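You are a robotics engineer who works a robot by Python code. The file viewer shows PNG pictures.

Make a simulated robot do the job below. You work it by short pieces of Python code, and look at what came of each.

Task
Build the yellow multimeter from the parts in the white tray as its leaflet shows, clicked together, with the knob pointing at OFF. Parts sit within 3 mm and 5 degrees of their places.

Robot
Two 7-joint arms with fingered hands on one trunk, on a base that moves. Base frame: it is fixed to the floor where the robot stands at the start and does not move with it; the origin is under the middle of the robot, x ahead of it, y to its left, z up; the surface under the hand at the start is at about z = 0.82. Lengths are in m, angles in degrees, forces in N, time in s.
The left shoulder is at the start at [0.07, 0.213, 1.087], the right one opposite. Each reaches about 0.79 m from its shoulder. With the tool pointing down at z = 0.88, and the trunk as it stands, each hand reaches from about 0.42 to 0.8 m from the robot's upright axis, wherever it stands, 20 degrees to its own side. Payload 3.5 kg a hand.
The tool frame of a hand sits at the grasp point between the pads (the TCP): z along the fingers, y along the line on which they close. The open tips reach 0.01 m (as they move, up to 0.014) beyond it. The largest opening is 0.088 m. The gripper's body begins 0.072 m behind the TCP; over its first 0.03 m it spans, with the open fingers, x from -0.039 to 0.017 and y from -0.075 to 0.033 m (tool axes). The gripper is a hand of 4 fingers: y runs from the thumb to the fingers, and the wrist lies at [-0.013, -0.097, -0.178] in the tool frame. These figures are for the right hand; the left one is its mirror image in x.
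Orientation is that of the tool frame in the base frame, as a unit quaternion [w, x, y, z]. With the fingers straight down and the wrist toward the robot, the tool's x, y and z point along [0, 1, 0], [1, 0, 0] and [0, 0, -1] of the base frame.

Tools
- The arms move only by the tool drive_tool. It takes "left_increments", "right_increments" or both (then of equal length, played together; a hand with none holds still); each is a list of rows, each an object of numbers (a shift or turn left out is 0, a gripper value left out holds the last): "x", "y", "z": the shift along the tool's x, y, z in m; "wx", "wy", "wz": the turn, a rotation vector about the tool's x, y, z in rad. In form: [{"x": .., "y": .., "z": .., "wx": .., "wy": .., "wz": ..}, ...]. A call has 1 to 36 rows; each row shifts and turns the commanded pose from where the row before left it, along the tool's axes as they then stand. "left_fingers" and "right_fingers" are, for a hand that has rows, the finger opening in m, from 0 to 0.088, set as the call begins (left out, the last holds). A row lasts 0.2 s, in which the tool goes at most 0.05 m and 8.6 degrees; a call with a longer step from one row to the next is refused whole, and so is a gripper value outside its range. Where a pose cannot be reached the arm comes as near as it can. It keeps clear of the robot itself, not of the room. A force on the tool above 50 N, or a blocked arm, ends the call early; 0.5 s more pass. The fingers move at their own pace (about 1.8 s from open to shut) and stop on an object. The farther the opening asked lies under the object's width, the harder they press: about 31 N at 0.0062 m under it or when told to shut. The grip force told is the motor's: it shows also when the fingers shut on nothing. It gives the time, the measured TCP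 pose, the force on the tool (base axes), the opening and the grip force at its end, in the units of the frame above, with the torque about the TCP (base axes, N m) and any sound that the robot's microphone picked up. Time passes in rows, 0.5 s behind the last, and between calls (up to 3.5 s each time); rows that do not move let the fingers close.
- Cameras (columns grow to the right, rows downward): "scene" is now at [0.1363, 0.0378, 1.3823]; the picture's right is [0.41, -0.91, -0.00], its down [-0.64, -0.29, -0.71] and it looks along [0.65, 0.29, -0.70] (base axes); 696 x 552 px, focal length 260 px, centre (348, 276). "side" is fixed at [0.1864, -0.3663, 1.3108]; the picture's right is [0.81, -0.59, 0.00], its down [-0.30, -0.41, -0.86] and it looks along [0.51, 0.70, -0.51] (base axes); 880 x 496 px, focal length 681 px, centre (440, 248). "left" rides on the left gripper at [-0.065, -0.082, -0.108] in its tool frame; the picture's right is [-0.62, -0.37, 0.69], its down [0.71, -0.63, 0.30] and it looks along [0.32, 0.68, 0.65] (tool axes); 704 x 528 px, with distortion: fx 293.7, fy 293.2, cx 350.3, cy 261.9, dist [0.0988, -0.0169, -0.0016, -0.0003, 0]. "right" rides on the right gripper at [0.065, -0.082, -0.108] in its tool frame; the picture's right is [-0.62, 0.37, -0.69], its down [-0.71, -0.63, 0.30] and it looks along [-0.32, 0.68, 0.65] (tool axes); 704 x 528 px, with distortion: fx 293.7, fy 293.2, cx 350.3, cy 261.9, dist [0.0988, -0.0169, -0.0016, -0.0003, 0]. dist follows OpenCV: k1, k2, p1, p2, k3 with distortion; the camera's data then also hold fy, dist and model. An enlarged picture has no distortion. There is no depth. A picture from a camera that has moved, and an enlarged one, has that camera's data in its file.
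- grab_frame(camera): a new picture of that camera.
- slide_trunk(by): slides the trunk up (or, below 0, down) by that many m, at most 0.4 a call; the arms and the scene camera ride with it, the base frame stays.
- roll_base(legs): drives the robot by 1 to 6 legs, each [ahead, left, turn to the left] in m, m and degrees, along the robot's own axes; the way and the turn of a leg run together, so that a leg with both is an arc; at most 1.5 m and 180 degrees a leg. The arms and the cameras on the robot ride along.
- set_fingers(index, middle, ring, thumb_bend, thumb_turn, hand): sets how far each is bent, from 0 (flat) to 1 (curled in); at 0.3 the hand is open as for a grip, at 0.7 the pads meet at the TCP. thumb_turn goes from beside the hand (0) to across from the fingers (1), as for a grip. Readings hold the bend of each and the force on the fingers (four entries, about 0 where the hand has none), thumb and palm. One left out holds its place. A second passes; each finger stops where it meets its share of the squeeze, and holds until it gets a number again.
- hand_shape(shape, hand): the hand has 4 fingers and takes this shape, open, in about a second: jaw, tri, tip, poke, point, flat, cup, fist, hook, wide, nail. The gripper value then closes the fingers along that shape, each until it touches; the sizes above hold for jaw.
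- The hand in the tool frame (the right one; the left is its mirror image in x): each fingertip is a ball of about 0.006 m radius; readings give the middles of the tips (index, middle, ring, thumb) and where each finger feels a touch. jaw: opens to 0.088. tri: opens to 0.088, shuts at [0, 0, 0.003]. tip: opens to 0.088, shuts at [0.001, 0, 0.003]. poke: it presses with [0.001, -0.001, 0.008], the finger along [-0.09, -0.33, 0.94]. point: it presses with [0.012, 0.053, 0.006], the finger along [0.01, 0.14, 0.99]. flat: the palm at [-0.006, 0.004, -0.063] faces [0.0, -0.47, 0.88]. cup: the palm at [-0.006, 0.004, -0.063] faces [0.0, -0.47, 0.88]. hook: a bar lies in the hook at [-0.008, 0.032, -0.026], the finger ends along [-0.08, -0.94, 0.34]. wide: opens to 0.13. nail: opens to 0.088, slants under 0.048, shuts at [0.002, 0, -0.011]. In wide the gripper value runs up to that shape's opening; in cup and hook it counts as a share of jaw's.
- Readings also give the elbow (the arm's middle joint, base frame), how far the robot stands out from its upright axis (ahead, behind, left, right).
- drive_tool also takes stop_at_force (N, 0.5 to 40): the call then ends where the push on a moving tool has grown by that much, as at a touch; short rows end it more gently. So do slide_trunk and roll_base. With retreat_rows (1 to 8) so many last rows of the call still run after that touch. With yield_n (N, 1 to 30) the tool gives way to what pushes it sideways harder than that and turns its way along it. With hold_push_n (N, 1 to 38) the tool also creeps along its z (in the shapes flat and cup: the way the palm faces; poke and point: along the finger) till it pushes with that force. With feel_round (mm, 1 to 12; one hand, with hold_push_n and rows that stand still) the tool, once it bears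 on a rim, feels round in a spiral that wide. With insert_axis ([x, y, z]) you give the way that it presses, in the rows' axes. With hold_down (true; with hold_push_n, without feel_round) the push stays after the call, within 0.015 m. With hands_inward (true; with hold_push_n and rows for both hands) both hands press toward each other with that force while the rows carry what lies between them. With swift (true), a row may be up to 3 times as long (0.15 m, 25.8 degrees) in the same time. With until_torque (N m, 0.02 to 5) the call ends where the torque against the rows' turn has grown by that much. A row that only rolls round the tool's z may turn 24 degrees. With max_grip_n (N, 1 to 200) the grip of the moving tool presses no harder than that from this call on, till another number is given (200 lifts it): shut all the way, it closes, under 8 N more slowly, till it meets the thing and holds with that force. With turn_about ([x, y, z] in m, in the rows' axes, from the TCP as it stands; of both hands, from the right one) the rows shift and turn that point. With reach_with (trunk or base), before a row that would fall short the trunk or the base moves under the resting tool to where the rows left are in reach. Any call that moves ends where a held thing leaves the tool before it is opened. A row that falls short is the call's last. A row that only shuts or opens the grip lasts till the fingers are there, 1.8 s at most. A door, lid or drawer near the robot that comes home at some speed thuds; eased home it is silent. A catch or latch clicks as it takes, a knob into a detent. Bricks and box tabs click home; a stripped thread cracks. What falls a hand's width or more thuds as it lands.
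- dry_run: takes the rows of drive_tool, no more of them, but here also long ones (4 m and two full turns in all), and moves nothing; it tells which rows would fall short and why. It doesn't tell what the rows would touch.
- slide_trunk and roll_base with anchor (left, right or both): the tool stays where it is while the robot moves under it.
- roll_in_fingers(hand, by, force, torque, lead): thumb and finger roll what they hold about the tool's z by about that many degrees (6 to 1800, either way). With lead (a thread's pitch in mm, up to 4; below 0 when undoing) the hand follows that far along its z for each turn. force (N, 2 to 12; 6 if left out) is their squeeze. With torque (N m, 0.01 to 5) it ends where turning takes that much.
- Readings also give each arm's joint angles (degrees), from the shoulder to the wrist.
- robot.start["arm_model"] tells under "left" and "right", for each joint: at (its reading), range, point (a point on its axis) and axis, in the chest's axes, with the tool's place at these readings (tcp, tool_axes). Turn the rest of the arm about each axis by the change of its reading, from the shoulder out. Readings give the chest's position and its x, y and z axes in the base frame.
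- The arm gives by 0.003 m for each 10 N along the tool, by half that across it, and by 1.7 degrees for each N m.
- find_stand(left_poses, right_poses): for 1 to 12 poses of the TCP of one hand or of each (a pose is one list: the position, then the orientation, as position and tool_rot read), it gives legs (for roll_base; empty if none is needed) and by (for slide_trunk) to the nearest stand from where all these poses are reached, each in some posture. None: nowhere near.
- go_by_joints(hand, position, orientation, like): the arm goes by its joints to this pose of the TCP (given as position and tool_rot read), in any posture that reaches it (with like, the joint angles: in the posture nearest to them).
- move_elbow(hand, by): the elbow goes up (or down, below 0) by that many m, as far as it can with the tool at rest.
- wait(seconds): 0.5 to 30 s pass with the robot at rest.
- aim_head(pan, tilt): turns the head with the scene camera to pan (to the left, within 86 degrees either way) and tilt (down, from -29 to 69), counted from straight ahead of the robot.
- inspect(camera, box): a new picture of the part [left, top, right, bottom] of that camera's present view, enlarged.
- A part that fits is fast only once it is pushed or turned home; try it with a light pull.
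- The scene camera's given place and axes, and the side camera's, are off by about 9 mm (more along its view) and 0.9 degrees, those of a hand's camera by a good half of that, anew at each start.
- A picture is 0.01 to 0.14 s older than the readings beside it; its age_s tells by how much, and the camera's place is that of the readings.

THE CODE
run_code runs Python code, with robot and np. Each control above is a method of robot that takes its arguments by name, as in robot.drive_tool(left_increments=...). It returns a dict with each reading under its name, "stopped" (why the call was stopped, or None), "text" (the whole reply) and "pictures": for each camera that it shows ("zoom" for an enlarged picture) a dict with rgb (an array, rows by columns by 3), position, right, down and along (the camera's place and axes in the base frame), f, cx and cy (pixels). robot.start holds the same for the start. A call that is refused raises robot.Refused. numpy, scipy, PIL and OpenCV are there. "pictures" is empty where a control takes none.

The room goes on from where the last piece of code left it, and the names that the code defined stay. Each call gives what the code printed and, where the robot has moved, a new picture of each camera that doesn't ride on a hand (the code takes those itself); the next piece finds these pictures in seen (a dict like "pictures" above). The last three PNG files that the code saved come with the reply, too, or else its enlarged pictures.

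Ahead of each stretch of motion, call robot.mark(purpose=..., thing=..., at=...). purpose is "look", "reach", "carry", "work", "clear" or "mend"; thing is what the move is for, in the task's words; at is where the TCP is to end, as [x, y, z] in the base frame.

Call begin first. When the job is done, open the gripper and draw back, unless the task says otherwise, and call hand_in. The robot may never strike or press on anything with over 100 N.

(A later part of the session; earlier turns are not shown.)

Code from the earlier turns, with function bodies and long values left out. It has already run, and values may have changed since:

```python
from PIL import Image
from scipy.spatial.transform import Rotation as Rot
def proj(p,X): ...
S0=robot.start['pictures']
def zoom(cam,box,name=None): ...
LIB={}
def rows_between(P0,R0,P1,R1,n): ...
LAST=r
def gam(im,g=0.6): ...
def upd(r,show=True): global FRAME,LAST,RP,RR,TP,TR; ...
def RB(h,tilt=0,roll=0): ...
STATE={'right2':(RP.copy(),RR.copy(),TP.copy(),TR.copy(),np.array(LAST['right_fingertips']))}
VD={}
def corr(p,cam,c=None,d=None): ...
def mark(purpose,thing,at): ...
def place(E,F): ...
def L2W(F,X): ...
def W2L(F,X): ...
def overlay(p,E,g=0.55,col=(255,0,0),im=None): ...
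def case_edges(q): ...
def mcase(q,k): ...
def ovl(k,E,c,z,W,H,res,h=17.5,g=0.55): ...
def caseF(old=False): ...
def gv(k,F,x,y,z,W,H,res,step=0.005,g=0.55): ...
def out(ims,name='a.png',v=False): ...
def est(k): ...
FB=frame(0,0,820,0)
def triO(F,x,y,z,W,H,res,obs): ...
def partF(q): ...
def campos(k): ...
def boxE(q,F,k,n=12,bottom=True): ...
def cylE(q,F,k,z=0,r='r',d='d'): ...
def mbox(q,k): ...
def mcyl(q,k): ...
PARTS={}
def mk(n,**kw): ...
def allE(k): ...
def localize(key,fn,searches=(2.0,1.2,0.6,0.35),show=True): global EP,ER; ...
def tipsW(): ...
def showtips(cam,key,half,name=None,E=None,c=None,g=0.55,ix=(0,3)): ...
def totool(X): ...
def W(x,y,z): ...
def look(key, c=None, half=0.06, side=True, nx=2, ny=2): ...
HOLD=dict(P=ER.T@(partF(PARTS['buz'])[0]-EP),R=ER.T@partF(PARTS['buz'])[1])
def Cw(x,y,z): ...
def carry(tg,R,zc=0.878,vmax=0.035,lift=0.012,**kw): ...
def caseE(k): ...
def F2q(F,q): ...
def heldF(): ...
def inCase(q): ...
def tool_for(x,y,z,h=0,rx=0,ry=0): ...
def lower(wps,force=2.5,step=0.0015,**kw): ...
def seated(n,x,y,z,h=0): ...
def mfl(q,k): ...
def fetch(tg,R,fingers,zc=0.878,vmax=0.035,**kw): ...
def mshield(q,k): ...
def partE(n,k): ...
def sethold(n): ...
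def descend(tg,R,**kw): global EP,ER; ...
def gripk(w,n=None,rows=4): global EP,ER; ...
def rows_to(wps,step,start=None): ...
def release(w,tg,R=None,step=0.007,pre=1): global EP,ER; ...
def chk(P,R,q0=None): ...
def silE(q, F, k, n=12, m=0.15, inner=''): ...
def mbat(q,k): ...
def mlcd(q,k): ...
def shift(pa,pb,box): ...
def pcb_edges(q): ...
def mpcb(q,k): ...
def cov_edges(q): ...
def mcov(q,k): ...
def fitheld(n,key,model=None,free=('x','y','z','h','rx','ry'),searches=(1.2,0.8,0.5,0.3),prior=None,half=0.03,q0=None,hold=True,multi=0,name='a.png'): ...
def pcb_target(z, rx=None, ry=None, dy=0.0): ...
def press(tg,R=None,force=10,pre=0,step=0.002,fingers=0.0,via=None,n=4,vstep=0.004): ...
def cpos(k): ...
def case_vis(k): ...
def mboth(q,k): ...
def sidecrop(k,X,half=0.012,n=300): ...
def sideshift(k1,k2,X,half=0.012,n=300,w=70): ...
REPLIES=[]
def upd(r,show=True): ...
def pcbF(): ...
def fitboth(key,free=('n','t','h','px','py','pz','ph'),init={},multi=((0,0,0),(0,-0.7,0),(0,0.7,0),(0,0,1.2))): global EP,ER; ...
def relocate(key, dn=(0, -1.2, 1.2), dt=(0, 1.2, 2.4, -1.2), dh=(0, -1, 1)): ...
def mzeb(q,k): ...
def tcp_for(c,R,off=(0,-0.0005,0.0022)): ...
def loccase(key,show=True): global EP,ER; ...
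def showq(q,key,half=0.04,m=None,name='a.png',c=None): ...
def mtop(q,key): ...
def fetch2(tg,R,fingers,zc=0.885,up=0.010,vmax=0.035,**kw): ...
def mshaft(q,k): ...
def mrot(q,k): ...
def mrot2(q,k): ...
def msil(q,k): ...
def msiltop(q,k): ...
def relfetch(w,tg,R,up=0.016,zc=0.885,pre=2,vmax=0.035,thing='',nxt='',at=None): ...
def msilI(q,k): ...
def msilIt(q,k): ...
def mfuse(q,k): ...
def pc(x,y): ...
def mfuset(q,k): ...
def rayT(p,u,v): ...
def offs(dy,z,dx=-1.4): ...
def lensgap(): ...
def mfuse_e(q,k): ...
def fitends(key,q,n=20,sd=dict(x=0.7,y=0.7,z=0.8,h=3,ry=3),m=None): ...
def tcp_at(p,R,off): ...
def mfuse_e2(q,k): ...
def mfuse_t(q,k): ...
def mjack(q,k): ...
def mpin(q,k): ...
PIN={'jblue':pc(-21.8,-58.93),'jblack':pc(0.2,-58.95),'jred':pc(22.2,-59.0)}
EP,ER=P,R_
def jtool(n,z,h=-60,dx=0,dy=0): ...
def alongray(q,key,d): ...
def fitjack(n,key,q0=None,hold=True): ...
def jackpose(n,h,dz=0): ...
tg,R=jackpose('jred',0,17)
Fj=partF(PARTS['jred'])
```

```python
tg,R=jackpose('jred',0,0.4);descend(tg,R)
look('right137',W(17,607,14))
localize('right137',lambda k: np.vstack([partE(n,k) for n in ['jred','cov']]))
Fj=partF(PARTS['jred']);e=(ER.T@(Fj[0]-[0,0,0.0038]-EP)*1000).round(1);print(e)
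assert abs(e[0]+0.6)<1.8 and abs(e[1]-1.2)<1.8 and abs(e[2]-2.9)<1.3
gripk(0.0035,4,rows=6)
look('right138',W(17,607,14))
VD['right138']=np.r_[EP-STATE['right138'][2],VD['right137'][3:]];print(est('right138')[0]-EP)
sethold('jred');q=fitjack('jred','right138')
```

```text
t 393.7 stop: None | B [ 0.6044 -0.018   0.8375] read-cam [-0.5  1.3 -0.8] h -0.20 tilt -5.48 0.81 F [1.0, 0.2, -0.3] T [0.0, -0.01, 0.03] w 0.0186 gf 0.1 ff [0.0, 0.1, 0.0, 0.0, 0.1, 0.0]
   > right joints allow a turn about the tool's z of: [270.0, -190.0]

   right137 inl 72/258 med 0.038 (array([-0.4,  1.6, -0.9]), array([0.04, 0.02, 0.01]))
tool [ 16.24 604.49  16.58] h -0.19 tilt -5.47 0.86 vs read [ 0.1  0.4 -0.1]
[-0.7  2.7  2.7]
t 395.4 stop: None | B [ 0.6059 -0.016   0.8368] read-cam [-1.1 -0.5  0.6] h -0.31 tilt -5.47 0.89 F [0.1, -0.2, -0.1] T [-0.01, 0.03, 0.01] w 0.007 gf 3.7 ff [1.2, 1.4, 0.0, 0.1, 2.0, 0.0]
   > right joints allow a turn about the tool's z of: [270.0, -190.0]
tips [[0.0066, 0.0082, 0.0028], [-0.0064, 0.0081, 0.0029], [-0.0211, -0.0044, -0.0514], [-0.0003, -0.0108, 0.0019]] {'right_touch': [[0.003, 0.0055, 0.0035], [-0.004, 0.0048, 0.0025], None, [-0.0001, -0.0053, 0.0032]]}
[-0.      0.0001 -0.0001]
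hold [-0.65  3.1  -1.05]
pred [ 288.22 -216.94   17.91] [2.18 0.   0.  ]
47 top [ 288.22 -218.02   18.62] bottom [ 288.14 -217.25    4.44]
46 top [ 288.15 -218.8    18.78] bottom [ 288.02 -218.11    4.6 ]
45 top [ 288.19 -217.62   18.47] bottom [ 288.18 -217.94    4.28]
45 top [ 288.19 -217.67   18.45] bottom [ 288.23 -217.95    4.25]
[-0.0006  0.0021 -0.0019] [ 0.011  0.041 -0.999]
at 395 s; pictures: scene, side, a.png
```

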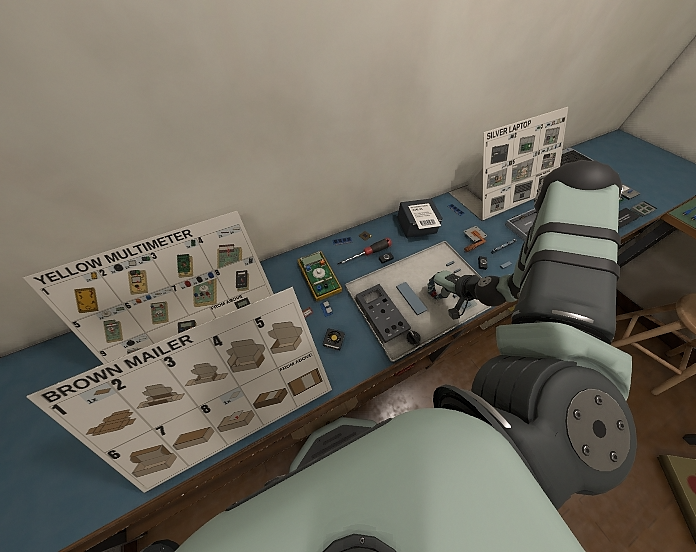

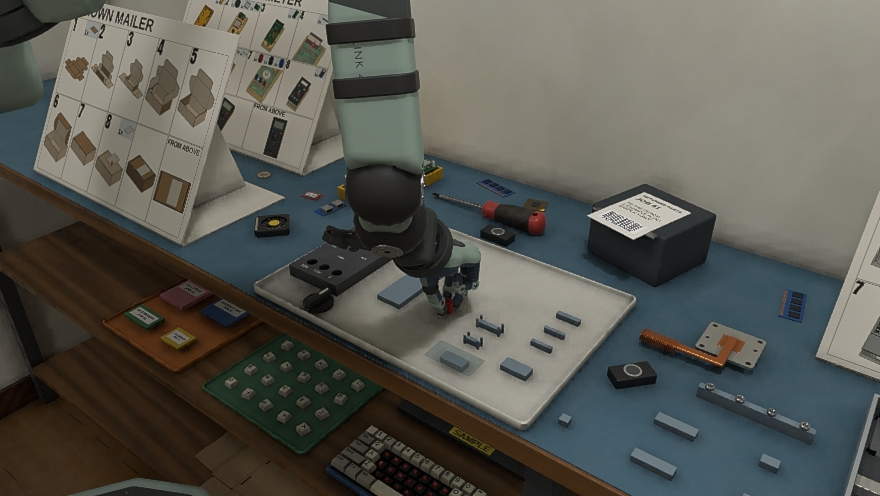

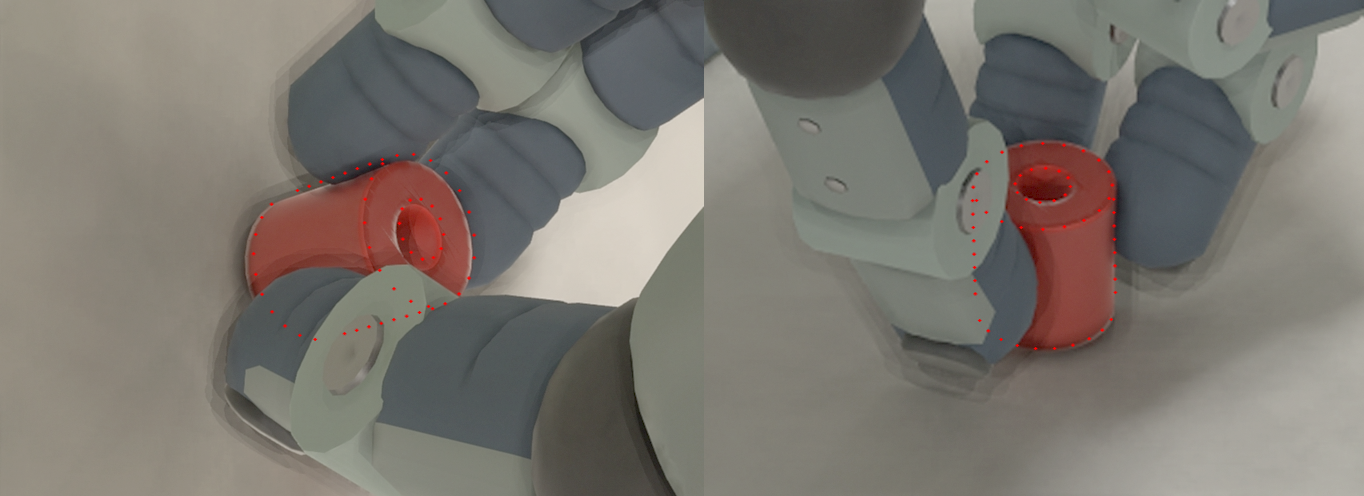

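```python
HOLD['P']=np.array([-0.0010,0.0022,-0.0012]);HOLD['R']=Rot.from_rotvec([0.07,0,0]).as_matrix()@HOLD['R'];print(HOLD['R'][:,2])
tg,R=jtool('jred',51.0,0,1.3,0.5)
mark("carry","red jack",jtool('jred',37.2,0)[0])
carry(tg,R,zc=0.882,lift=0.015,vmax=0.03)
look('right139',Cw(22,-59,38))
loccase('right139');print(LAST['right_fingertips'])
q=fitjack('jred','right139');print(PIN['jred'])
```

```text
[ 0.0111  0.1112 -0.9937]
t 399.1 stop: None | B [0.7751 0.2416 0.8708] read-cam [-0.7  0.2  1.5] h -2.63 tilt -6.17 0.98 F [0.2, 0.1, 0.1] T [0.01, -0.02, 0.01] w 0.0055 gf 4.5 ff [1.8, 2.2, 0.0, 0.0, 3.5, 0.0]
   > right joints allow a turn about the tool's z of: [120.0, -230.0]
score 203 tool in case [ 22.04 -59.89  51.41] vs read [-0.2  1.1 -0.9]
[[0.0075, 0.0069, 0.0028], [-0.0078, 0.0096, 0.0039], [-0.0209, -0.0048, -0.0524], [-0.0001, -0.0093, 0.0021]]
pred [ 23.07 -57.83  52.82] [-0.08 -0.22  0.33]
50 top [ 23.07 -57.61  52.37] bottom [ 22.68 -57.49  38.17]
49 top [ 23.06 -57.62  52.37] bottom [ 22.69 -57.5   38.18]
49 top [ 23.07 -57.61  52.36] bottom [ 22.67 -57.48  38.17]
49 top [ 23.07 -57.61  52.37] bottom [ 22.69 -57.5   38.18]
[-0.001   0.0024 -0.0007] [-0.01   0.099 -0.995]
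(np.float64(22.559445509118845), np.float64(-58.79115928993979))
at 399 s; pictures: scene, side, a.png
```

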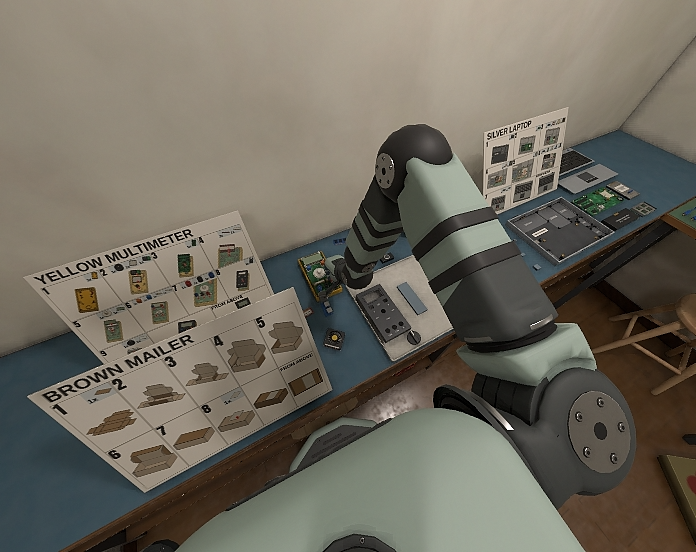

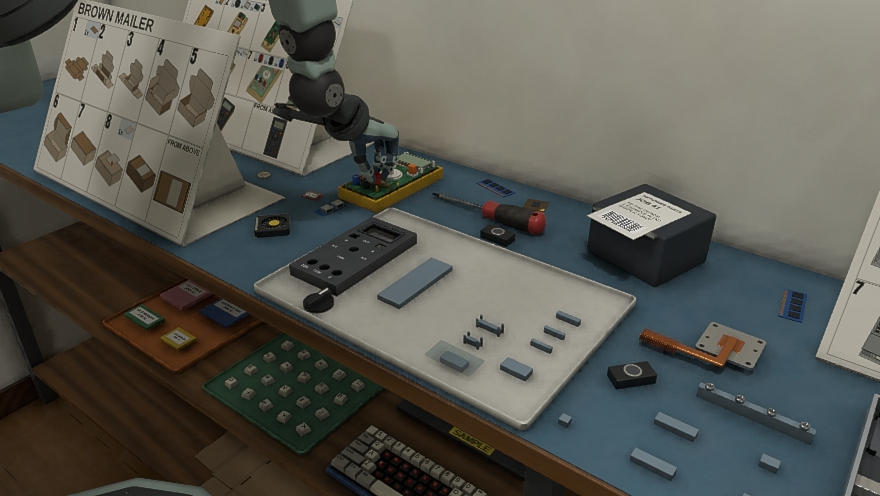

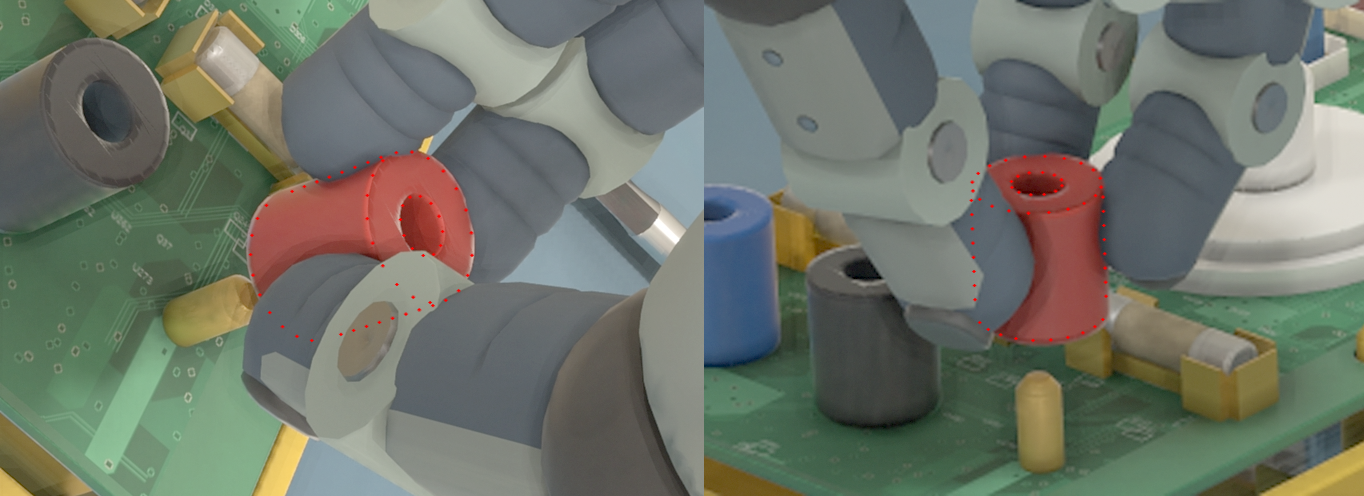

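```python
tg=EP+caseF()[1]@np.array([-0.2,-1.0,0])/1000
r=lower([(tg-np.array([0,0,0.003]),ER),(tg-np.array([0,0,0.018]),ER)],force=3.0,step=0.0015)
print(EP)
look('right140','right')
print(loccase('right140'))
print(fitjack('jred','right140',hold=False))
```

```text
t 402.8 stop: stopped in row 15 (right hand): the force on the tool changed by as much as was asked; the commanded pose now lies on the row's line, as far along as the tool got | B [0.775  0.2411 0.8554] read-cam [-2.   0.2  0.5] h -2.56 tilt -6.17 0.99 F [0.5, 0.1, 0.5] T [0.04, 0.06, 0.01] w 0.0053 gf 4.3 ff [2.5, 3.6, 0.0, 0.0, 3.8, 0.1]
   > right joints allow a turn about the tool's z of: [120.0, -230.0]
   > heard: snap
   > stopped in row 15 (right hand): the force on the tool changed by as much as was asked; the commanded pose now lies on the row's line, as far along as the tool got
[0.6657 0.4631 0.8557]
Traceback (most recent call last):
  File "code207", line 4, in <module>
    look('right140','right')
    ~~~~^^^^^^^^^^^^^^^^^^^^
  File "code37", line 11, in look
    sk=key.replace('right','side');u,v=proj(corr(S0['side'],'side'),c)[0]
                                       ~~~~^^^^^^^^^^^^^^^^^^^^^^^^^^^
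  File "code3", line 17, in proj
    X=np.atleast_2d(X)-np.array(p['position'])
      ~~~~~~~~~~~~~~~~^~~~~~~~~~~~~~~~~~~~~~~~
numpy._core._exceptions._UFuncNoLoopError: ufunc 'subtract' did not contain a loop with signature matching types (dtype('<U5'), dtype('float64')) -> None
at 403 s; pictures: scene, side, 2264_zoom.png, 2265_zoom.png, 2266_zoom.png
```

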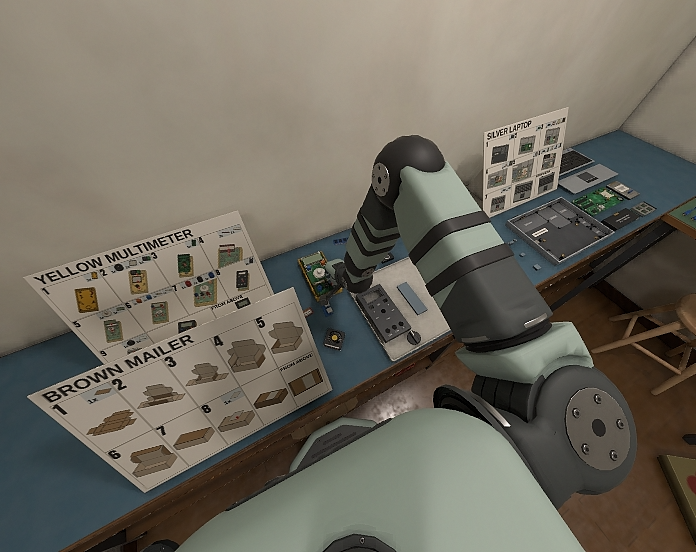

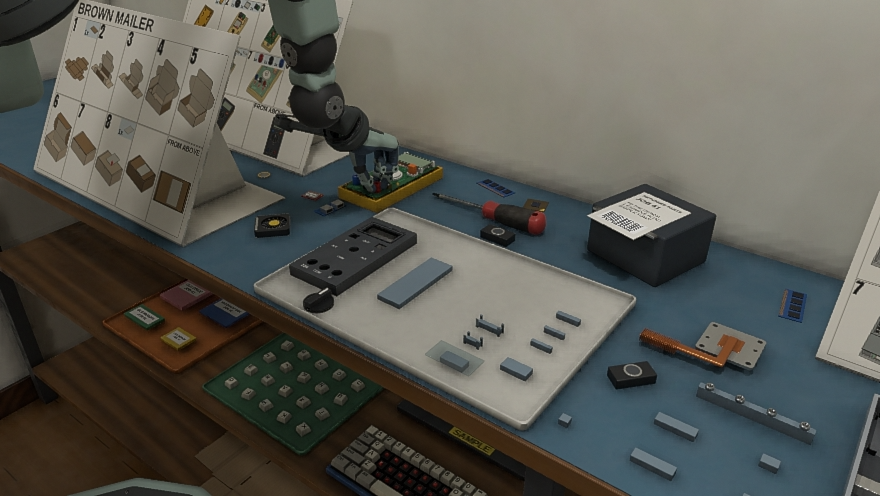

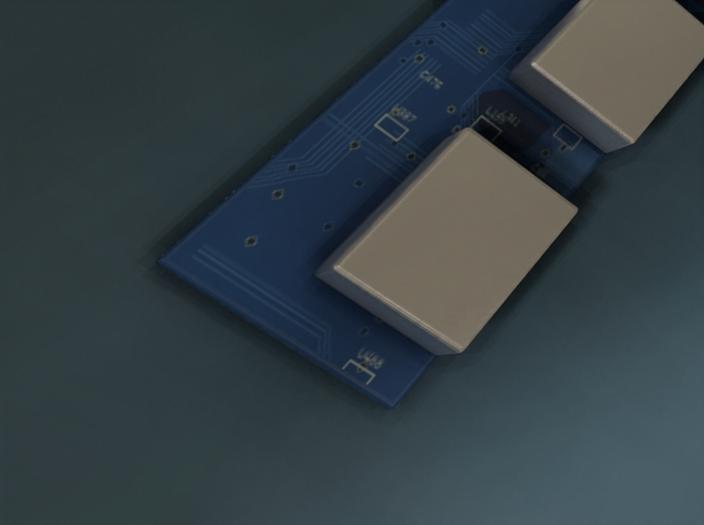

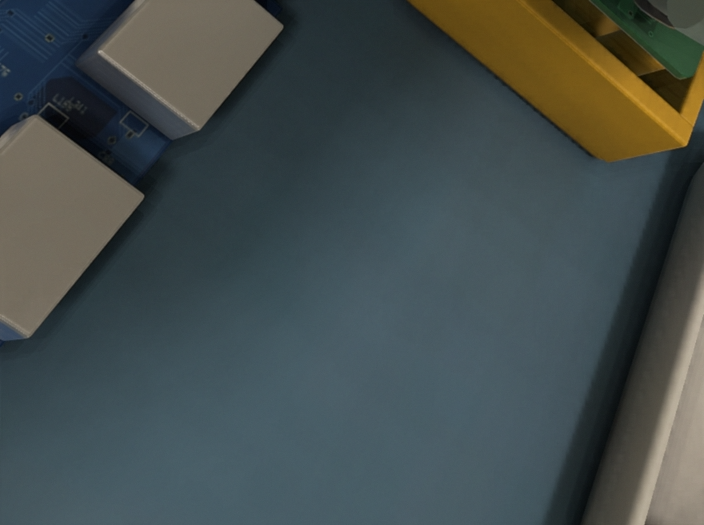

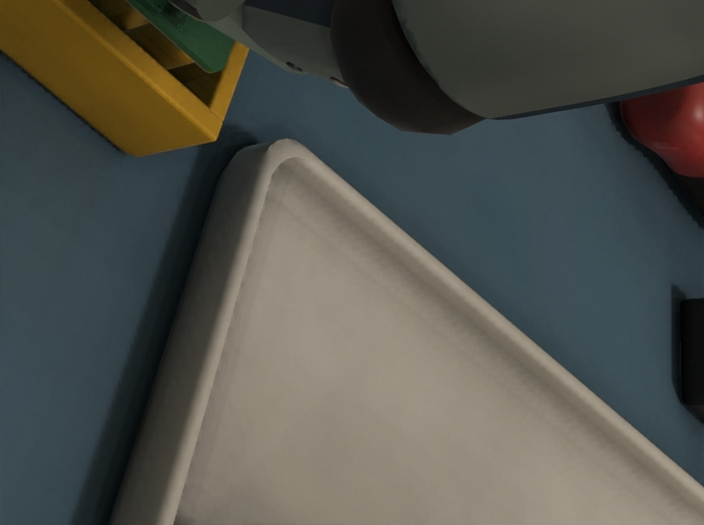

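```python
import inspect as _ins
look('right140')
loccase('right140')
q=fitjack('jred','right140',hold=False)
```

```text
score 190 tool in case [ 21.91 -61.05  35.6 ] vs read [-0.3  1.4 -0.3]
pred [ 22.94 -58.78  36.56] [-0.08  0.49  1.58]
45 top [ 22.61 -58.78  37.01] bottom [ 22.47 -58.98  22.81]
44 top [ 22.57 -58.93  37.07] bottom [ 22.35 -59.53  22.88]
44 top [ 22.62 -58.77  36.99] bottom [ 22.47 -58.91  22.79]
43 top [ 22.91 -58.52  36.66] bottom [ 22.79 -58.72  22.46]
at 403 s; pictures: a.png
```

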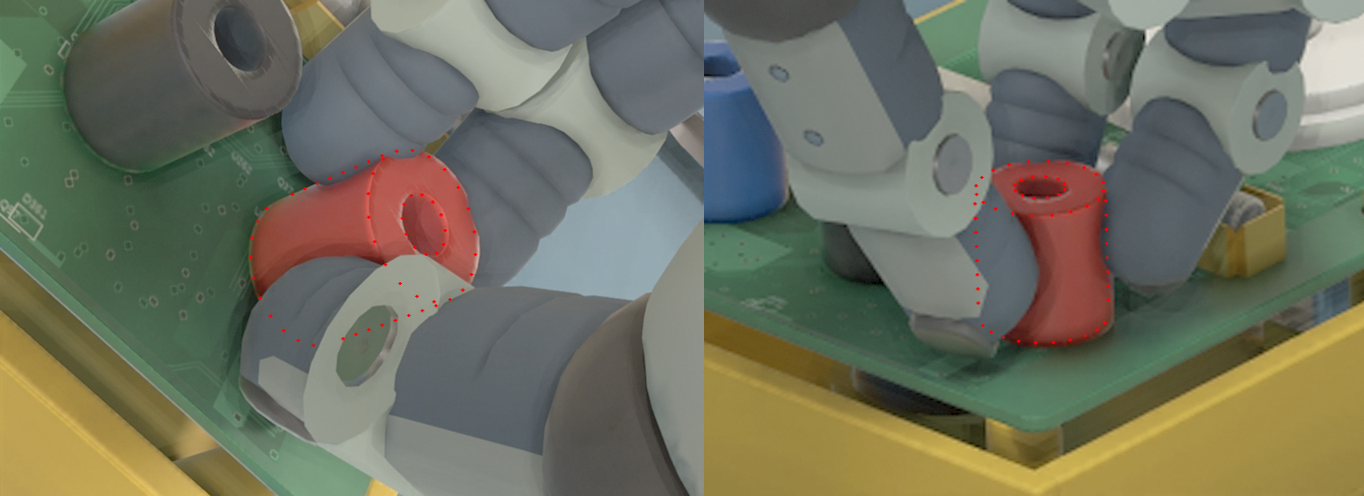

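```python
print(PARTS['lens'])
print([k for k in LIB][-60:])
print({k:W2L(FB,STATE[k][0]).round(0).tolist() for k in STATE if W2L(FB,STATE[k][0])[0]<-60 and W2L(FB,STATE[k][0])[1]<740})
c=W(-154,630,15);u,v=proj(corr(S0['side'],'side'),c)[0]
p=zoom('side',[u-110,v-62,u+110,v+62]);Image.fromarray(gam(p['rgb'],0.55)).save('a.png')
for nm,P in (('tray',W(-154.35,628,21)),('case',Cw(0,-3,38))):
    for roll in (0,-5,-10,-15):
        for tilt in (0,):
            print(nm,roll,chk(P,RB(90.4 if nm=='tray' else 87.8,tilt,roll)))
```

```text
{'id': 'lens', 'x': 79.21418851695597, 'y': 532.9512700330971, 'z': 13.013677009112278, 'h': -0.21290261005081543, 'w': 59.30572616358163, 'l': 30.657425964187205, 'd': 0.08266917673396838}
['right110', 'side110', 'right111', 'side111', 'right112', 'side112', 'right113', 'side113', 'right114', 'side114', 'right115', 'side115', 'right116', 'side116', 'right117', 'side117', 'right118', 'side118', 'right119', 'side119', 'right120', 'side120', 'right121', 'side121', 'right122', 'side122', 'side123', 'side124', 'right125', 'side125', 'right126', 'side126', 'right127', 'side127', 'right128', 'side128', 'right129', 'side129', 'right130', 'side130', 'right131', 'side131', 'right132', 'side132', 'right133', 'side133', 'right134', 'side134', 'right135', 'side135', 'right136', 'side136', 'right137', 'side137', 'right138', 'side138', 'right139', 'side139', 'right140', 'side140']
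{'right125': [-75.0, 514.0, 43.0], 'right126': [-75.0, 512.0, 18.0], 'right127': [-75.0, 512.0, 18.0]}
tray 0 (array([ 110.,   26.,  -13.,   98.,  -39.,  -26., -110.]), np.float64(0.0), array([0.56, 0.07, 1.29]), array([0.64, 0.06, 1.02]))
tray -5 (array([ 111.,   26.,  -15.,  102.,  -41.,  -21., -115.]), np.float64(0.0), array([0.56, 0.07, 1.29]), array([0.63, 0.06, 1.02]))
tray -10 (array([ 111.,   27.,  -16.,  105.,  -43.,  -16., -121.]), np.float64(0.0), array([0.56, 0.07, 1.29]), array([0.61, 0.06, 1.02]))
tray -15 (array([ 111.,   29.,  -17.,  107.,  -45.,  -12., -126.]), np.float64(0.0), array([0.55, 0.06, 1.29]), array([0.59, 0.06, 1.02]))
case 0 (array([ 89.,  14.,  22.,  44., -24., -52., -86.]), np.float64(0.0), array([0.6 , 0.14, 1.19]), array([0.84, 0.17, 1.04]))
case -5 (array([ 93.,  15.,  18.,  52., -26., -43., -88.]), np.float64(0.0), array([0.6 , 0.14, 1.21]), array([0.83, 0.17, 1.04]))
case -10 (array([ 96.,  16.,  15.,  60., -26., -35., -93.]), np.float64(0.0), array([0.6 , 0.14, 1.23]), array([0.81, 0.17, 1.04]))
case -15 (array([ 98.,  16.,  14.,  66., -27., -27., -97.]), np.float64(0.0), array([0.6 , 0.13, 1.24]), array([0.79, 0.17, 1.03]))
at 403 s; pictures: a.png
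```

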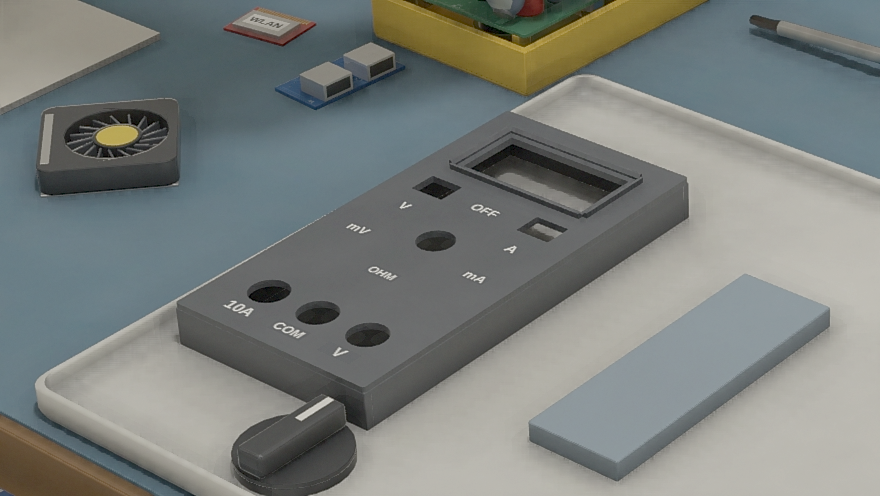

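```python
print([(j['at'],j['range']) for j in robot.start['arm_model']['right']['joints']] if 'joints' in robot.start['arm_model']['right'] else robot.start['arm_model']['right'])
LIB['side141']=[zoom('side',[u-73-40,v-41+25,u+74-40,v+42+25]),zoom('side',[u-73+20,v-41-35,u+74+20,v+42-35])]
ims=[gv('right126',FB,-180,560,10,450,600,0.00025,0.01),gv('side141',FB,-180,560,10,450,600,0.00025,0.01),gv('right140',FB,-180,700,10,450,600,0.00025,0.01)]
out(ims,'a.png')
def dry(wps,vmax=0.14):
    rows=[];P0,R0=TP,TR
    for P,R in wps:
        rows+=rows_between(P0,R0,P,R,4);P0,R0=P,R
    return robot.dry_run(right_increments=rows)['text']
for roll in (0,-4,-8):
    print(roll,dry([(EP+[0,0,0.04],ER),(W(-154,628,60),RB(90.4,0,roll)),(W(-154,628,20),RB(90.4,0,roll)),(W(-154,628,70),RB(90.4,0,roll)),(Cw(0,-3,70),RB(87.8,0,roll)),(Cw(0,-3,35),RB(87.8,0,roll))])[:600])
```

```text
{'at': [145.3, 4.55, 51.24, 85.48, 54.01, -20.86, -8.63], 'range': [[-66.0, 170.0], [-23.0, 147.0], [-147.0, 147.0], [2.0, 144.0], [-84.0, 84.0], [-115.0, 115.0], [-172.0, 172.0]], 'point': [[0.0674, -0.1462, 0.0002], [0.0674, -0.2137, 0.0002], [0.1174, -0.2207, 0.0728], [0.2502, -0.2147, 0.2336], [0.3967, -0.0485, 0.2052], [0.4579, -0.0523, 0.1668], [0.4911, -0.0522, 0.123]], 'axis': [[0.0, -1.0, -0.0007], [0.8235, 0.0004, -0.5673], [0.5655, -0.0799, 0.8209], [-0.614, 0.6238, 0.4837], [-0.5203, 0.1409, -0.8423], [-0.1195, -0.9886, -0.0916], [0.6048, 0.0007, -0.7963]], 'slides': [False, False, False, False, False, False, False], 'tcp': [0.5554, -0.0395, -0.0106], 'tool_axes': [[0.0, 1.0, 0.0008], [1.0, 0.0, 0.0038], [0.0038, 0.0008, -1.0]]}
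0 every row is in reach
right fingertips at the last pose, as now bent (base frame): [[0.702, 0.506, 0.852], [0.716, 0.511, 0.852], [0.733, 0.503, 0.907], [0.714, 0.493, 0.853]]
-4 every row is in reach
right fingertips at the last pose, as now bent (base frame): [[0.703, 0.507, 0.851], [0.717, 0.512, 0.852], [0.73, 0.502, 0.908], [0.714, 0.493, 0.853]]
-8 every row is in reach
right fingertips at the last pose, as now bent (base frame): [[0.703, 0.506, 0.851], [0.717, 0.511, 0.853], [0.726, 0.501, 0.909], [0.714, 0.493, 0.853]]
at 403 s; pictures: scene, side, a.png
```

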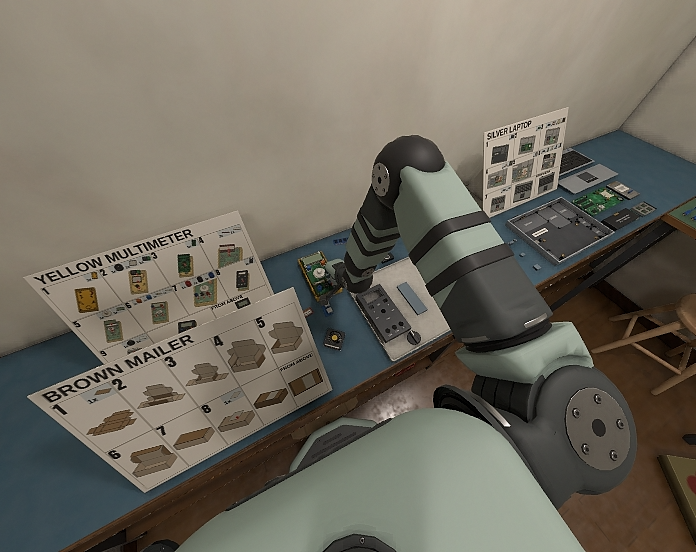

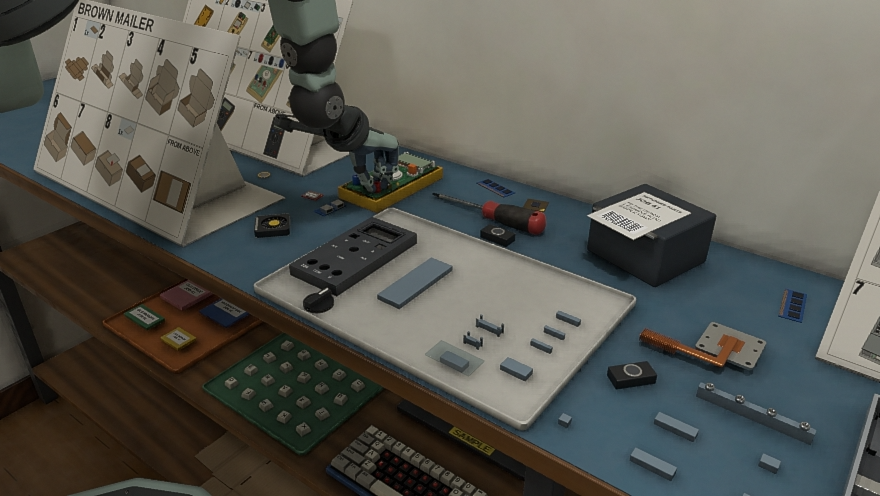

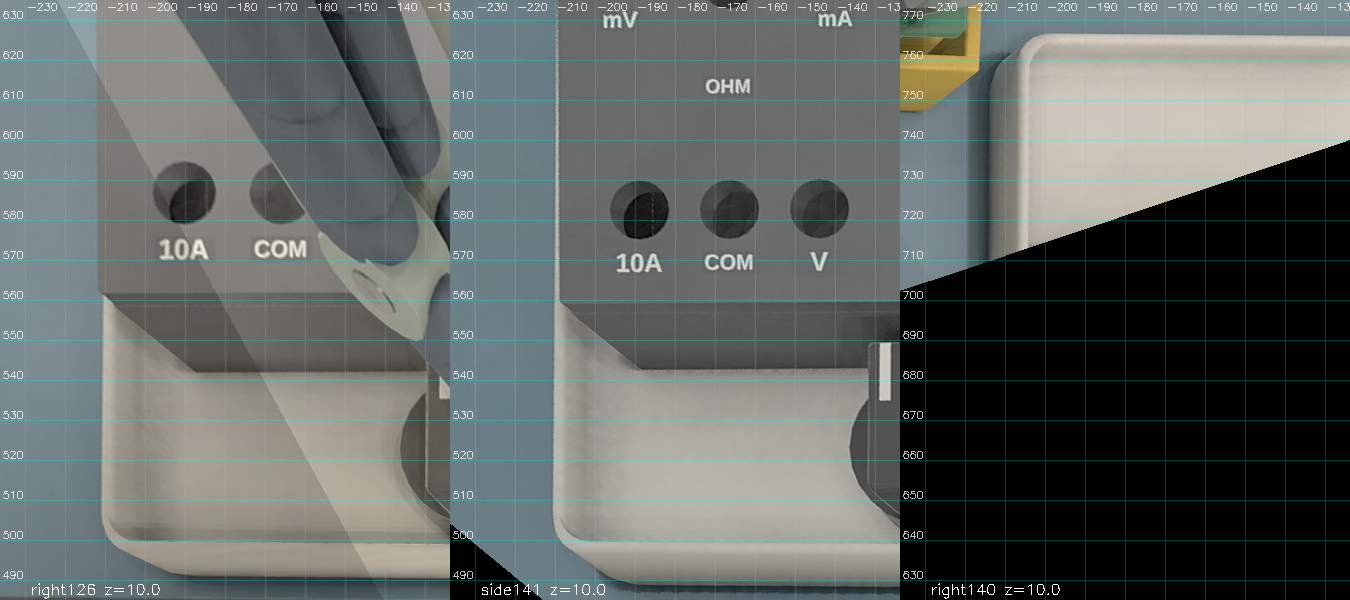

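```python
for i,r in enumerate(REPLIES):
    if 'right_fingertips' in r:
        k=[k for k in r if 'opening' in k and 'right' in k]
        w=r[k[0]] if k else None
        if w is not None and w>0.045: print(i,r.get('time'),w,np.round(np.array(r['right_fingertips'])*1000,1).tolist())
print(len(REPLIES));print(LAST['right_fingertips']);print(REPLIES[-1]['text'])
```

```text
104
[[0.0075, 0.0069, 0.0028], [-0.007, 0.0078, 0.003], [-0.0209, -0.0048, -0.0524], [-0.0001, -0.0093, 0.0021]]
clock: 402.8
left_position: [0.3512, 0.9391, 1.1918]
left_tool_rot: [0.001, 0.613, 0.79, -0.002]
left_contact_force: [0.0, 0.0, 0.5]
left_wrist_torque: [0.0, -0.01, 0.01]
left_grip_width: 0.0876
left_gripper_force: 0.1
left_shape: jaw
left_bend: [0.3, 0.3, 0.3, 0.3, 0.97]
left_finger forces: [0.1, 0.0, 0.0, 0.0, 0.1, 0.1]
left_fingertips: [[-0.0052, 0.0493, 0.0024], [0.0097, 0.0504, 0.003], [0.0223, 0.0497, -0.0003], [-0.0002, -0.05, 0.0013]]
left_joint angles: [169.1, -12.5, -68.5, 133.6, -53.6, -22.3, -30.5]
left_elbow: [0.2016, 0.6992, 1.5137]
right_position: [0.6647, 0.4632, 0.8559]
right_tool_rot: [0.028, 0.608, 0.792, 0.049]
right_contact_force: [0.5, 0.1, 0.5]
right_wrist_torque: [0.04, 0.06, 0.01]
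right_grip_width: 0.0053
right_gripper_force: 4.3
right_shape: tri
right_bend: [0.69, 0.68, 1.0, 0.67, 1.0]
right_finger forces: [2.5, 3.6, 0.0, 0.0, 3.8, 0.1]
right_fingertips: [[0.0075, 0.0069, 0.0028], [-0.007, 0.0078, 0.003], [-0.0209, -0.0048, -0.0524], [-0.0001, -0.0093, 0.0021]]
right_touch: [[0.0047, 0.0045, 0.0032], [-0.0042, 0.0052, 0.0024], -, [0.0001, -0.0049, 0.0032]]
right_joint angles: [112.1, 1.9, 7.7, 106.9, 6.7, 38.0, -0.4]
right_elbow: [0.5096, 0.3723, 1.3139]
right joints allow a turn about the tool's z of: [120.0, -230.0]
trunk travel left (down, up): [-0.789, 0.051]
robot x, y, heading: [0.1147, 0.4959, 14.1]
stands out: [0.568, 0.265, 0.431, 0.27]
chest position: [0.1148, 0.4968, 1.2262]
chest axes: [[0.969, 0.2472, -0.0027], [-0.2472, 0.969, -0.0003], [0.0026, 0.001, 1.0]]
head pan, tilt: [-25.1, 54.9]
heard: snap
stopped in row 15 (right hand): the force on the tool changed by as much as was asked; the commanded pose now lies on the row's line, as far along as the tool got
at 403 s; pictures: none, as the robot has not moved
```

```python
for i,r in enumerate(REPLIES):
    w=r.get('right_grip_width')
    if w is not None and (w>0.04 or r.get('right_shape')=='tri'): print(i,r.get('clock'),r.get('right_shape'),w,np.round(np.array(r['right_fingertips'])*1000,1).tolist())
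# knob measurement from stored views
ims=[gv('right126',FB,-120,524,9.5,450,500,0.00012,0.005),gv('side141',FB,-120,524,9.5,450,500,0.00012,0.005),gv('right125',FB,-120,524,9.5,450,500,0.00012,0.005)]
out(ims,'a.png')
```

```text
20 197.9 tip 0.058 [[0.1, 35.8, 3.4], [-7.2, -2.7, -40.1], [-21.1, -5.9, -47.2], [-0.1, -36.3, 2.4]]
21 199.9 tip 0.058 [[0.1, 35.8, 3.4], [-7.2, -2.7, -40.1], [-21.1, -5.9, -47.2], [-0.1, -36.3, 2.4]]
22 201.5 tip 0.0483 [[-0.3, 30.5, 3.3], [-6.7, -3.8, -46.2], [-22.3, -4.5, -51.8], [-0.2, -30.0, 2.8]]
23 206.1 tip 0.0484 [[-0.2, 29.6, 3.7], [-6.7, -3.8, -46.2], [-22.3, -4.5, -51.8], [-0.2, -30.0, 2.8]]
24 207.4 tip 0.0484 [[-0.2, 29.6, 3.7], [-6.7, -3.8, -46.2], [-22.3, -4.5, -51.8], [-0.2, -30.0, 2.8]]
25 208.8 tip 0.0484 [[-0.4, 29.9, 4.5], [-6.7, -3.8, -46.2], [-22.3, -4.5, -51.8], [-0.2, -30.0, 2.8]]
26 211.6 tip 0.0623 [[-0.1, 35.9, 4.1], [-7.0, -2.8, -40.4], [-20.0, -5.5, -46.4], [-0.1, -37.1, 3.0]]
32 222.4 tri 0.0788 [[6.6, 45.2, 4.3], [-7.9, 43.9, 2.8], [-21.2, -5.6, -46.6], [0.3, -48.7, 2.5]]
33 227.5 tri 0.0219 [[7.5, 17.1, 4.4], [-7.1, 17.1, 3.0], [-20.8, -5.7, -45.9], [0.3, -16.8, 2.3]]
34 228.8 tri 0.0219 [[7.5, 17.1, 4.4], [-7.1, 17.1, 3.0], [-20.8, -5.7, -45.9], [0.3, -16.8, 2.3]]
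35 230.8 tri 0.007 [[7.2, 6.0, 2.6], [-6.8, 9.3, 2.7], [-20.7, -6.1, -51.5], [-0.3, -10.3, 1.8]]
36 232.7 tri 0.006 [[7.2, 6.6, 3.9], [-6.8, 9.3, 2.7], [-20.7, -6.1, -51.5], [-0.3, -10.3, 1.8]]
37 235.2 tri 0.006 [[7.2, 6.6, 3.9], [-6.8, 9.3, 2.7], [-20.7, -6.1, -51.5], [-0.3, -10.3, 1.8]]
38 237.7 tri 0.0047 [[7.4, 6.1, 4.5], [-6.9, 9.0, 5.2], [-20.7, -6.1, -51.5], [-0.3, -10.3, 1.8]]
39 240.6 tri 0.0218 [[7.0, 17.4, 3.6], [-7.6, 15.9, 4.0], [-21.0, -6.5, -46.9], [0.0, -18.1, 2.5]]
40 244.5 tri 0.0478 [[6.8, 31.6, 2.5], [-6.6, 30.7, 2.8], [-21.0, -6.5, -46.9], [0.4, -30.9, 2.2]]
41 245.4 tip 0.0861 [[0.7, 48.7, 1.8], [-6.9, -2.9, -36.2], [-21.0, -6.5, -46.9], [0.4, -50.5, 1.6]]
42 247.9 tip 0.0433 [[0.2, 28.0, 2.8], [-7.4, -2.9, -39.0], [-21.1, -5.6, -47.2], [0.0, -28.7, 3.2]]
46 259.3 tip 0.0415 [[0.5, 25.9, 3.1], [-6.7, -3.4, -40.0], [-21.0, -5.9, -47.2], [-0.1, -27.7, 2.4]]
72 323.3 nail 0.0794 [[0.1, 43.2, 3.2], [-6.6, -2.8, -40.4], [-21.5, -6.2, -47.1], [0.4, -47.4, 1.9]]
86 354.6 tri 0.0795 [[6.5, 44.6, 4.0], [-9.1, 46.2, 4.5], [-21.0, -5.7, -47.2], [0.5, -46.9, 2.4]]
87 359.1 tri 0.0202 [[6.2, 14.2, 2.4], [-8.0, 16.4, 3.1], [-21.0, -5.7, -47.2], [-0.2, -15.8, 1.6]]
88 361.2 tri 0.0066 [[8.3, 8.9, 2.8], [-7.1, 9.5, 3.8], [-20.8, -4.5, -51.6], [1.0, -9.9, 2.3]]
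89 365.2 tri 0.006 [[7.0, 8.9, 2.9], [-7.7, 7.0, 4.2], [-21.2, -4.6, -52.4], [0.1, -9.4, 1.8]]
90 366.4 tri 0.006 [[7.0, 8.9, 2.9], [-7.7, 7.0, 4.2], [-21.2, -4.6, -52.4], [0.1, -9.4, 1.8]]
91 369.5 tri 0.0066 [[7.5, 9.3, 2.7], [-7.7, 7.7, 3.0], [-21.2, -4.6, -52.4], [1.1, -9.0, 1.8]]
92 371.8 tri 0.0151 [[8.3, 12.9, 4.0], [-7.9, 12.6, 3.6], [-20.7, -6.3, -46.2], [0.1, -13.3, 1.3]]
93 375.7 tri 0.0203 [[6.6, 16.8, 4.0], [-7.0, 16.4, 3.5], [-20.7, -6.3, -46.2], [0.2, -16.1, 2.5]]
94 377.0 tri 0.0203 [[6.6, 16.8, 4.0], [-7.0, 16.4, 3.5], [-20.7, -6.3, -46.2], [0.2, -16.1, 2.5]]
95 379.0 tri 0.0066 [[7.4, 8.6, 2.5], [-7.1, 8.9, 3.1], [-21.0, -4.9, -51.7], [0.1, -10.0, 1.9]]
96 383.2 tri 0.0074 [[8.1, 8.1, 2.4], [-7.1, 8.9, 3.1], [-21.0, -4.9, -51.7], [1.1, -8.8, 1.8]]
97 386.5 tri 0.0042 [[6.3, 8.6, 4.1], [-7.1, 8.9, 3.1], [-21.0, -4.9, -51.7], [1.3, -8.9, 3.7]]
98 388.8 tri 0.0143 [[7.7, 12.9, 4.1], [-7.5, 14.5, 3.9], [-20.5, -5.6, -46.4], [0.5, -14.2, 2.5]]
99 392.2 tri 0.0186 [[8.3, 16.1, 4.3], [-6.3, 16.2, 5.0], [-20.5, -5.6, -46.4], [0.3, -16.8, 3.1]]
100 393.7 tri 0.0186 [[8.3, 16.1, 4.3], [-6.3, 16.2, 5.0], [-20.5, -5.6, -46.4], [0.3, -16.8, 3.1]]
101 395.4 tri 0.007 [[6.6, 8.2, 2.8], [-6.4, 8.1, 2.9], [-21.1, -4.4, -51.4], [-0.3, -10.8, 1.9]]
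102 399.1 tri 0.0055 [[7.5, 6.9, 2.8], [-7.8, 9.6, 3.9], [-20.9, -4.8, -52.4], [-0.1, -9.3, 2.1]]
103 402.8 tri 0.0053 [[7.5, 6.9, 2.8], [-7.0, 7.8, 3.0], [-20.9, -4.8, -52.4], [-0.1, -9.3, 2.1]]
at 403 s; pictures: a.png
```

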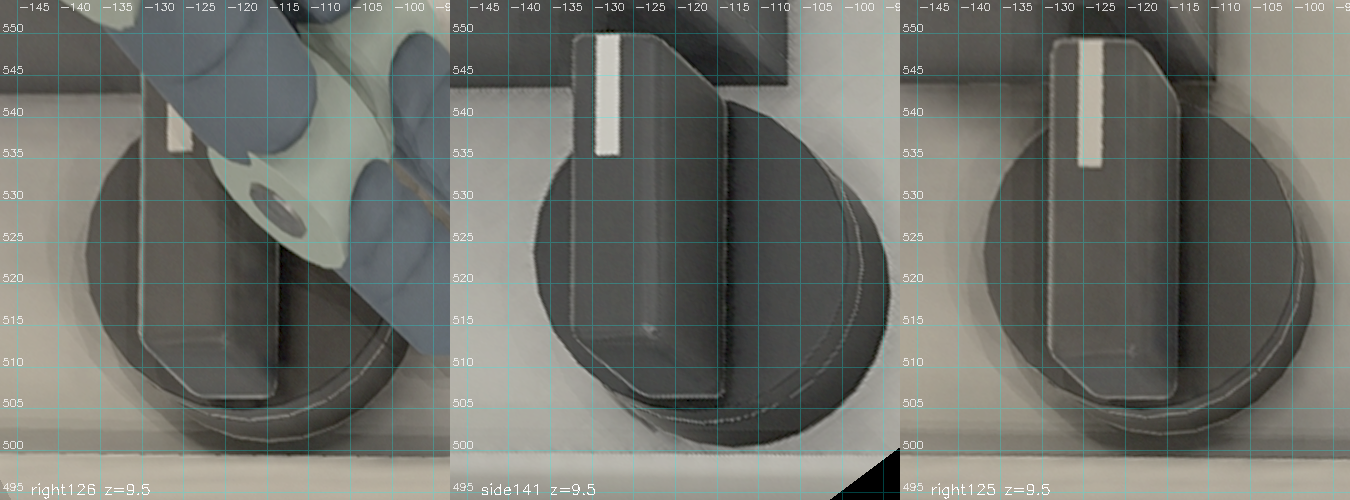

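```python
Rc=RB(90.4,0,0)
gc=L2W(partF(PARTS['cov']),[0,-6,0])
hov=gc+np.array([0,0,0.020])
mark("clear","red jack",EP+[0,0,0.018])
release(0.015,EP+[0,0,0.018],pre=2,step=0.010)
mark("reach","dark cover",gc)
r=fetch2(hov,Rc,0.088,zc=0.885,up=0.005)
P,R=EP,ER; upd(robot.hand_shape(shape='wide',hand='right')); EP,ER=P,R
print(LAST['right_fingertips'])
look('right142',c=gc)
localize('right142',lambda k:partE('cov',k),searches=(4,3,2,1.2,0.6,0.35))
showq(PARTS['cov'],'right142',0.09)
```

```text
t 405.3 stop: None | B [0.7733 0.2411 0.8731] read-cam [-0.2  0.3 -0.2] h -2.67 tilt -6.28 0.82 F [0.1, -0.1, -0.3] T [0.01, -0.02, -0.01] w 0.0148 gf 0.1 ff [0.0, 0.0, 0.0, 0.0, 0.0, 0.0]
   > right joints allow a turn about the tool's z of: [230.0, -230.0]
t 409.3 stop: None | B [0.6252 0.1561 0.8604] read-cam [ 0.  -1.4  0.2] h 90.56 tilt -0.18 0.34 F [1.2, -0.6, -0.3] T [0.01, -0.03, 0.02] w 0.0873 gf 0.1 ff [0.0, 0.0, 0.0, 0.1, 0.0, 0.0]
   > right joints allow a turn about the tool's z of: [90.0, -100.0]
t 410.2 stop: None | B [0.6253 0.156  0.8606] read-cam [ 0.1 -1.4  0.2] h 90.53 tilt -0.17 0.33 F [0.4, -0.1, 0.5] T [0.02, 0.03, 0.01] w 0.1284 gf 0.1 ff [0.1, 0.1, 0.0, 0.0, 0.0, 0.1]
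[[0.0051, 0.0698, -0.0114], [-0.0088, 0.0688, -0.0094], [-0.0233, 0.0633, -0.0094], [-0.0003, -0.0709, -0.0132]]

   right142 inl 160/200 med 0.059 (array([-0.1, -2.2,  0.3]), array([-0.09, -0.12, -0.02]))
tool [-153.64  624.73   40.85] h 90.51 tilt -0.05 0.24 vs read [ 0.1 -1.   0. ]
at 410 s; pictures: scene, side, a.png
```

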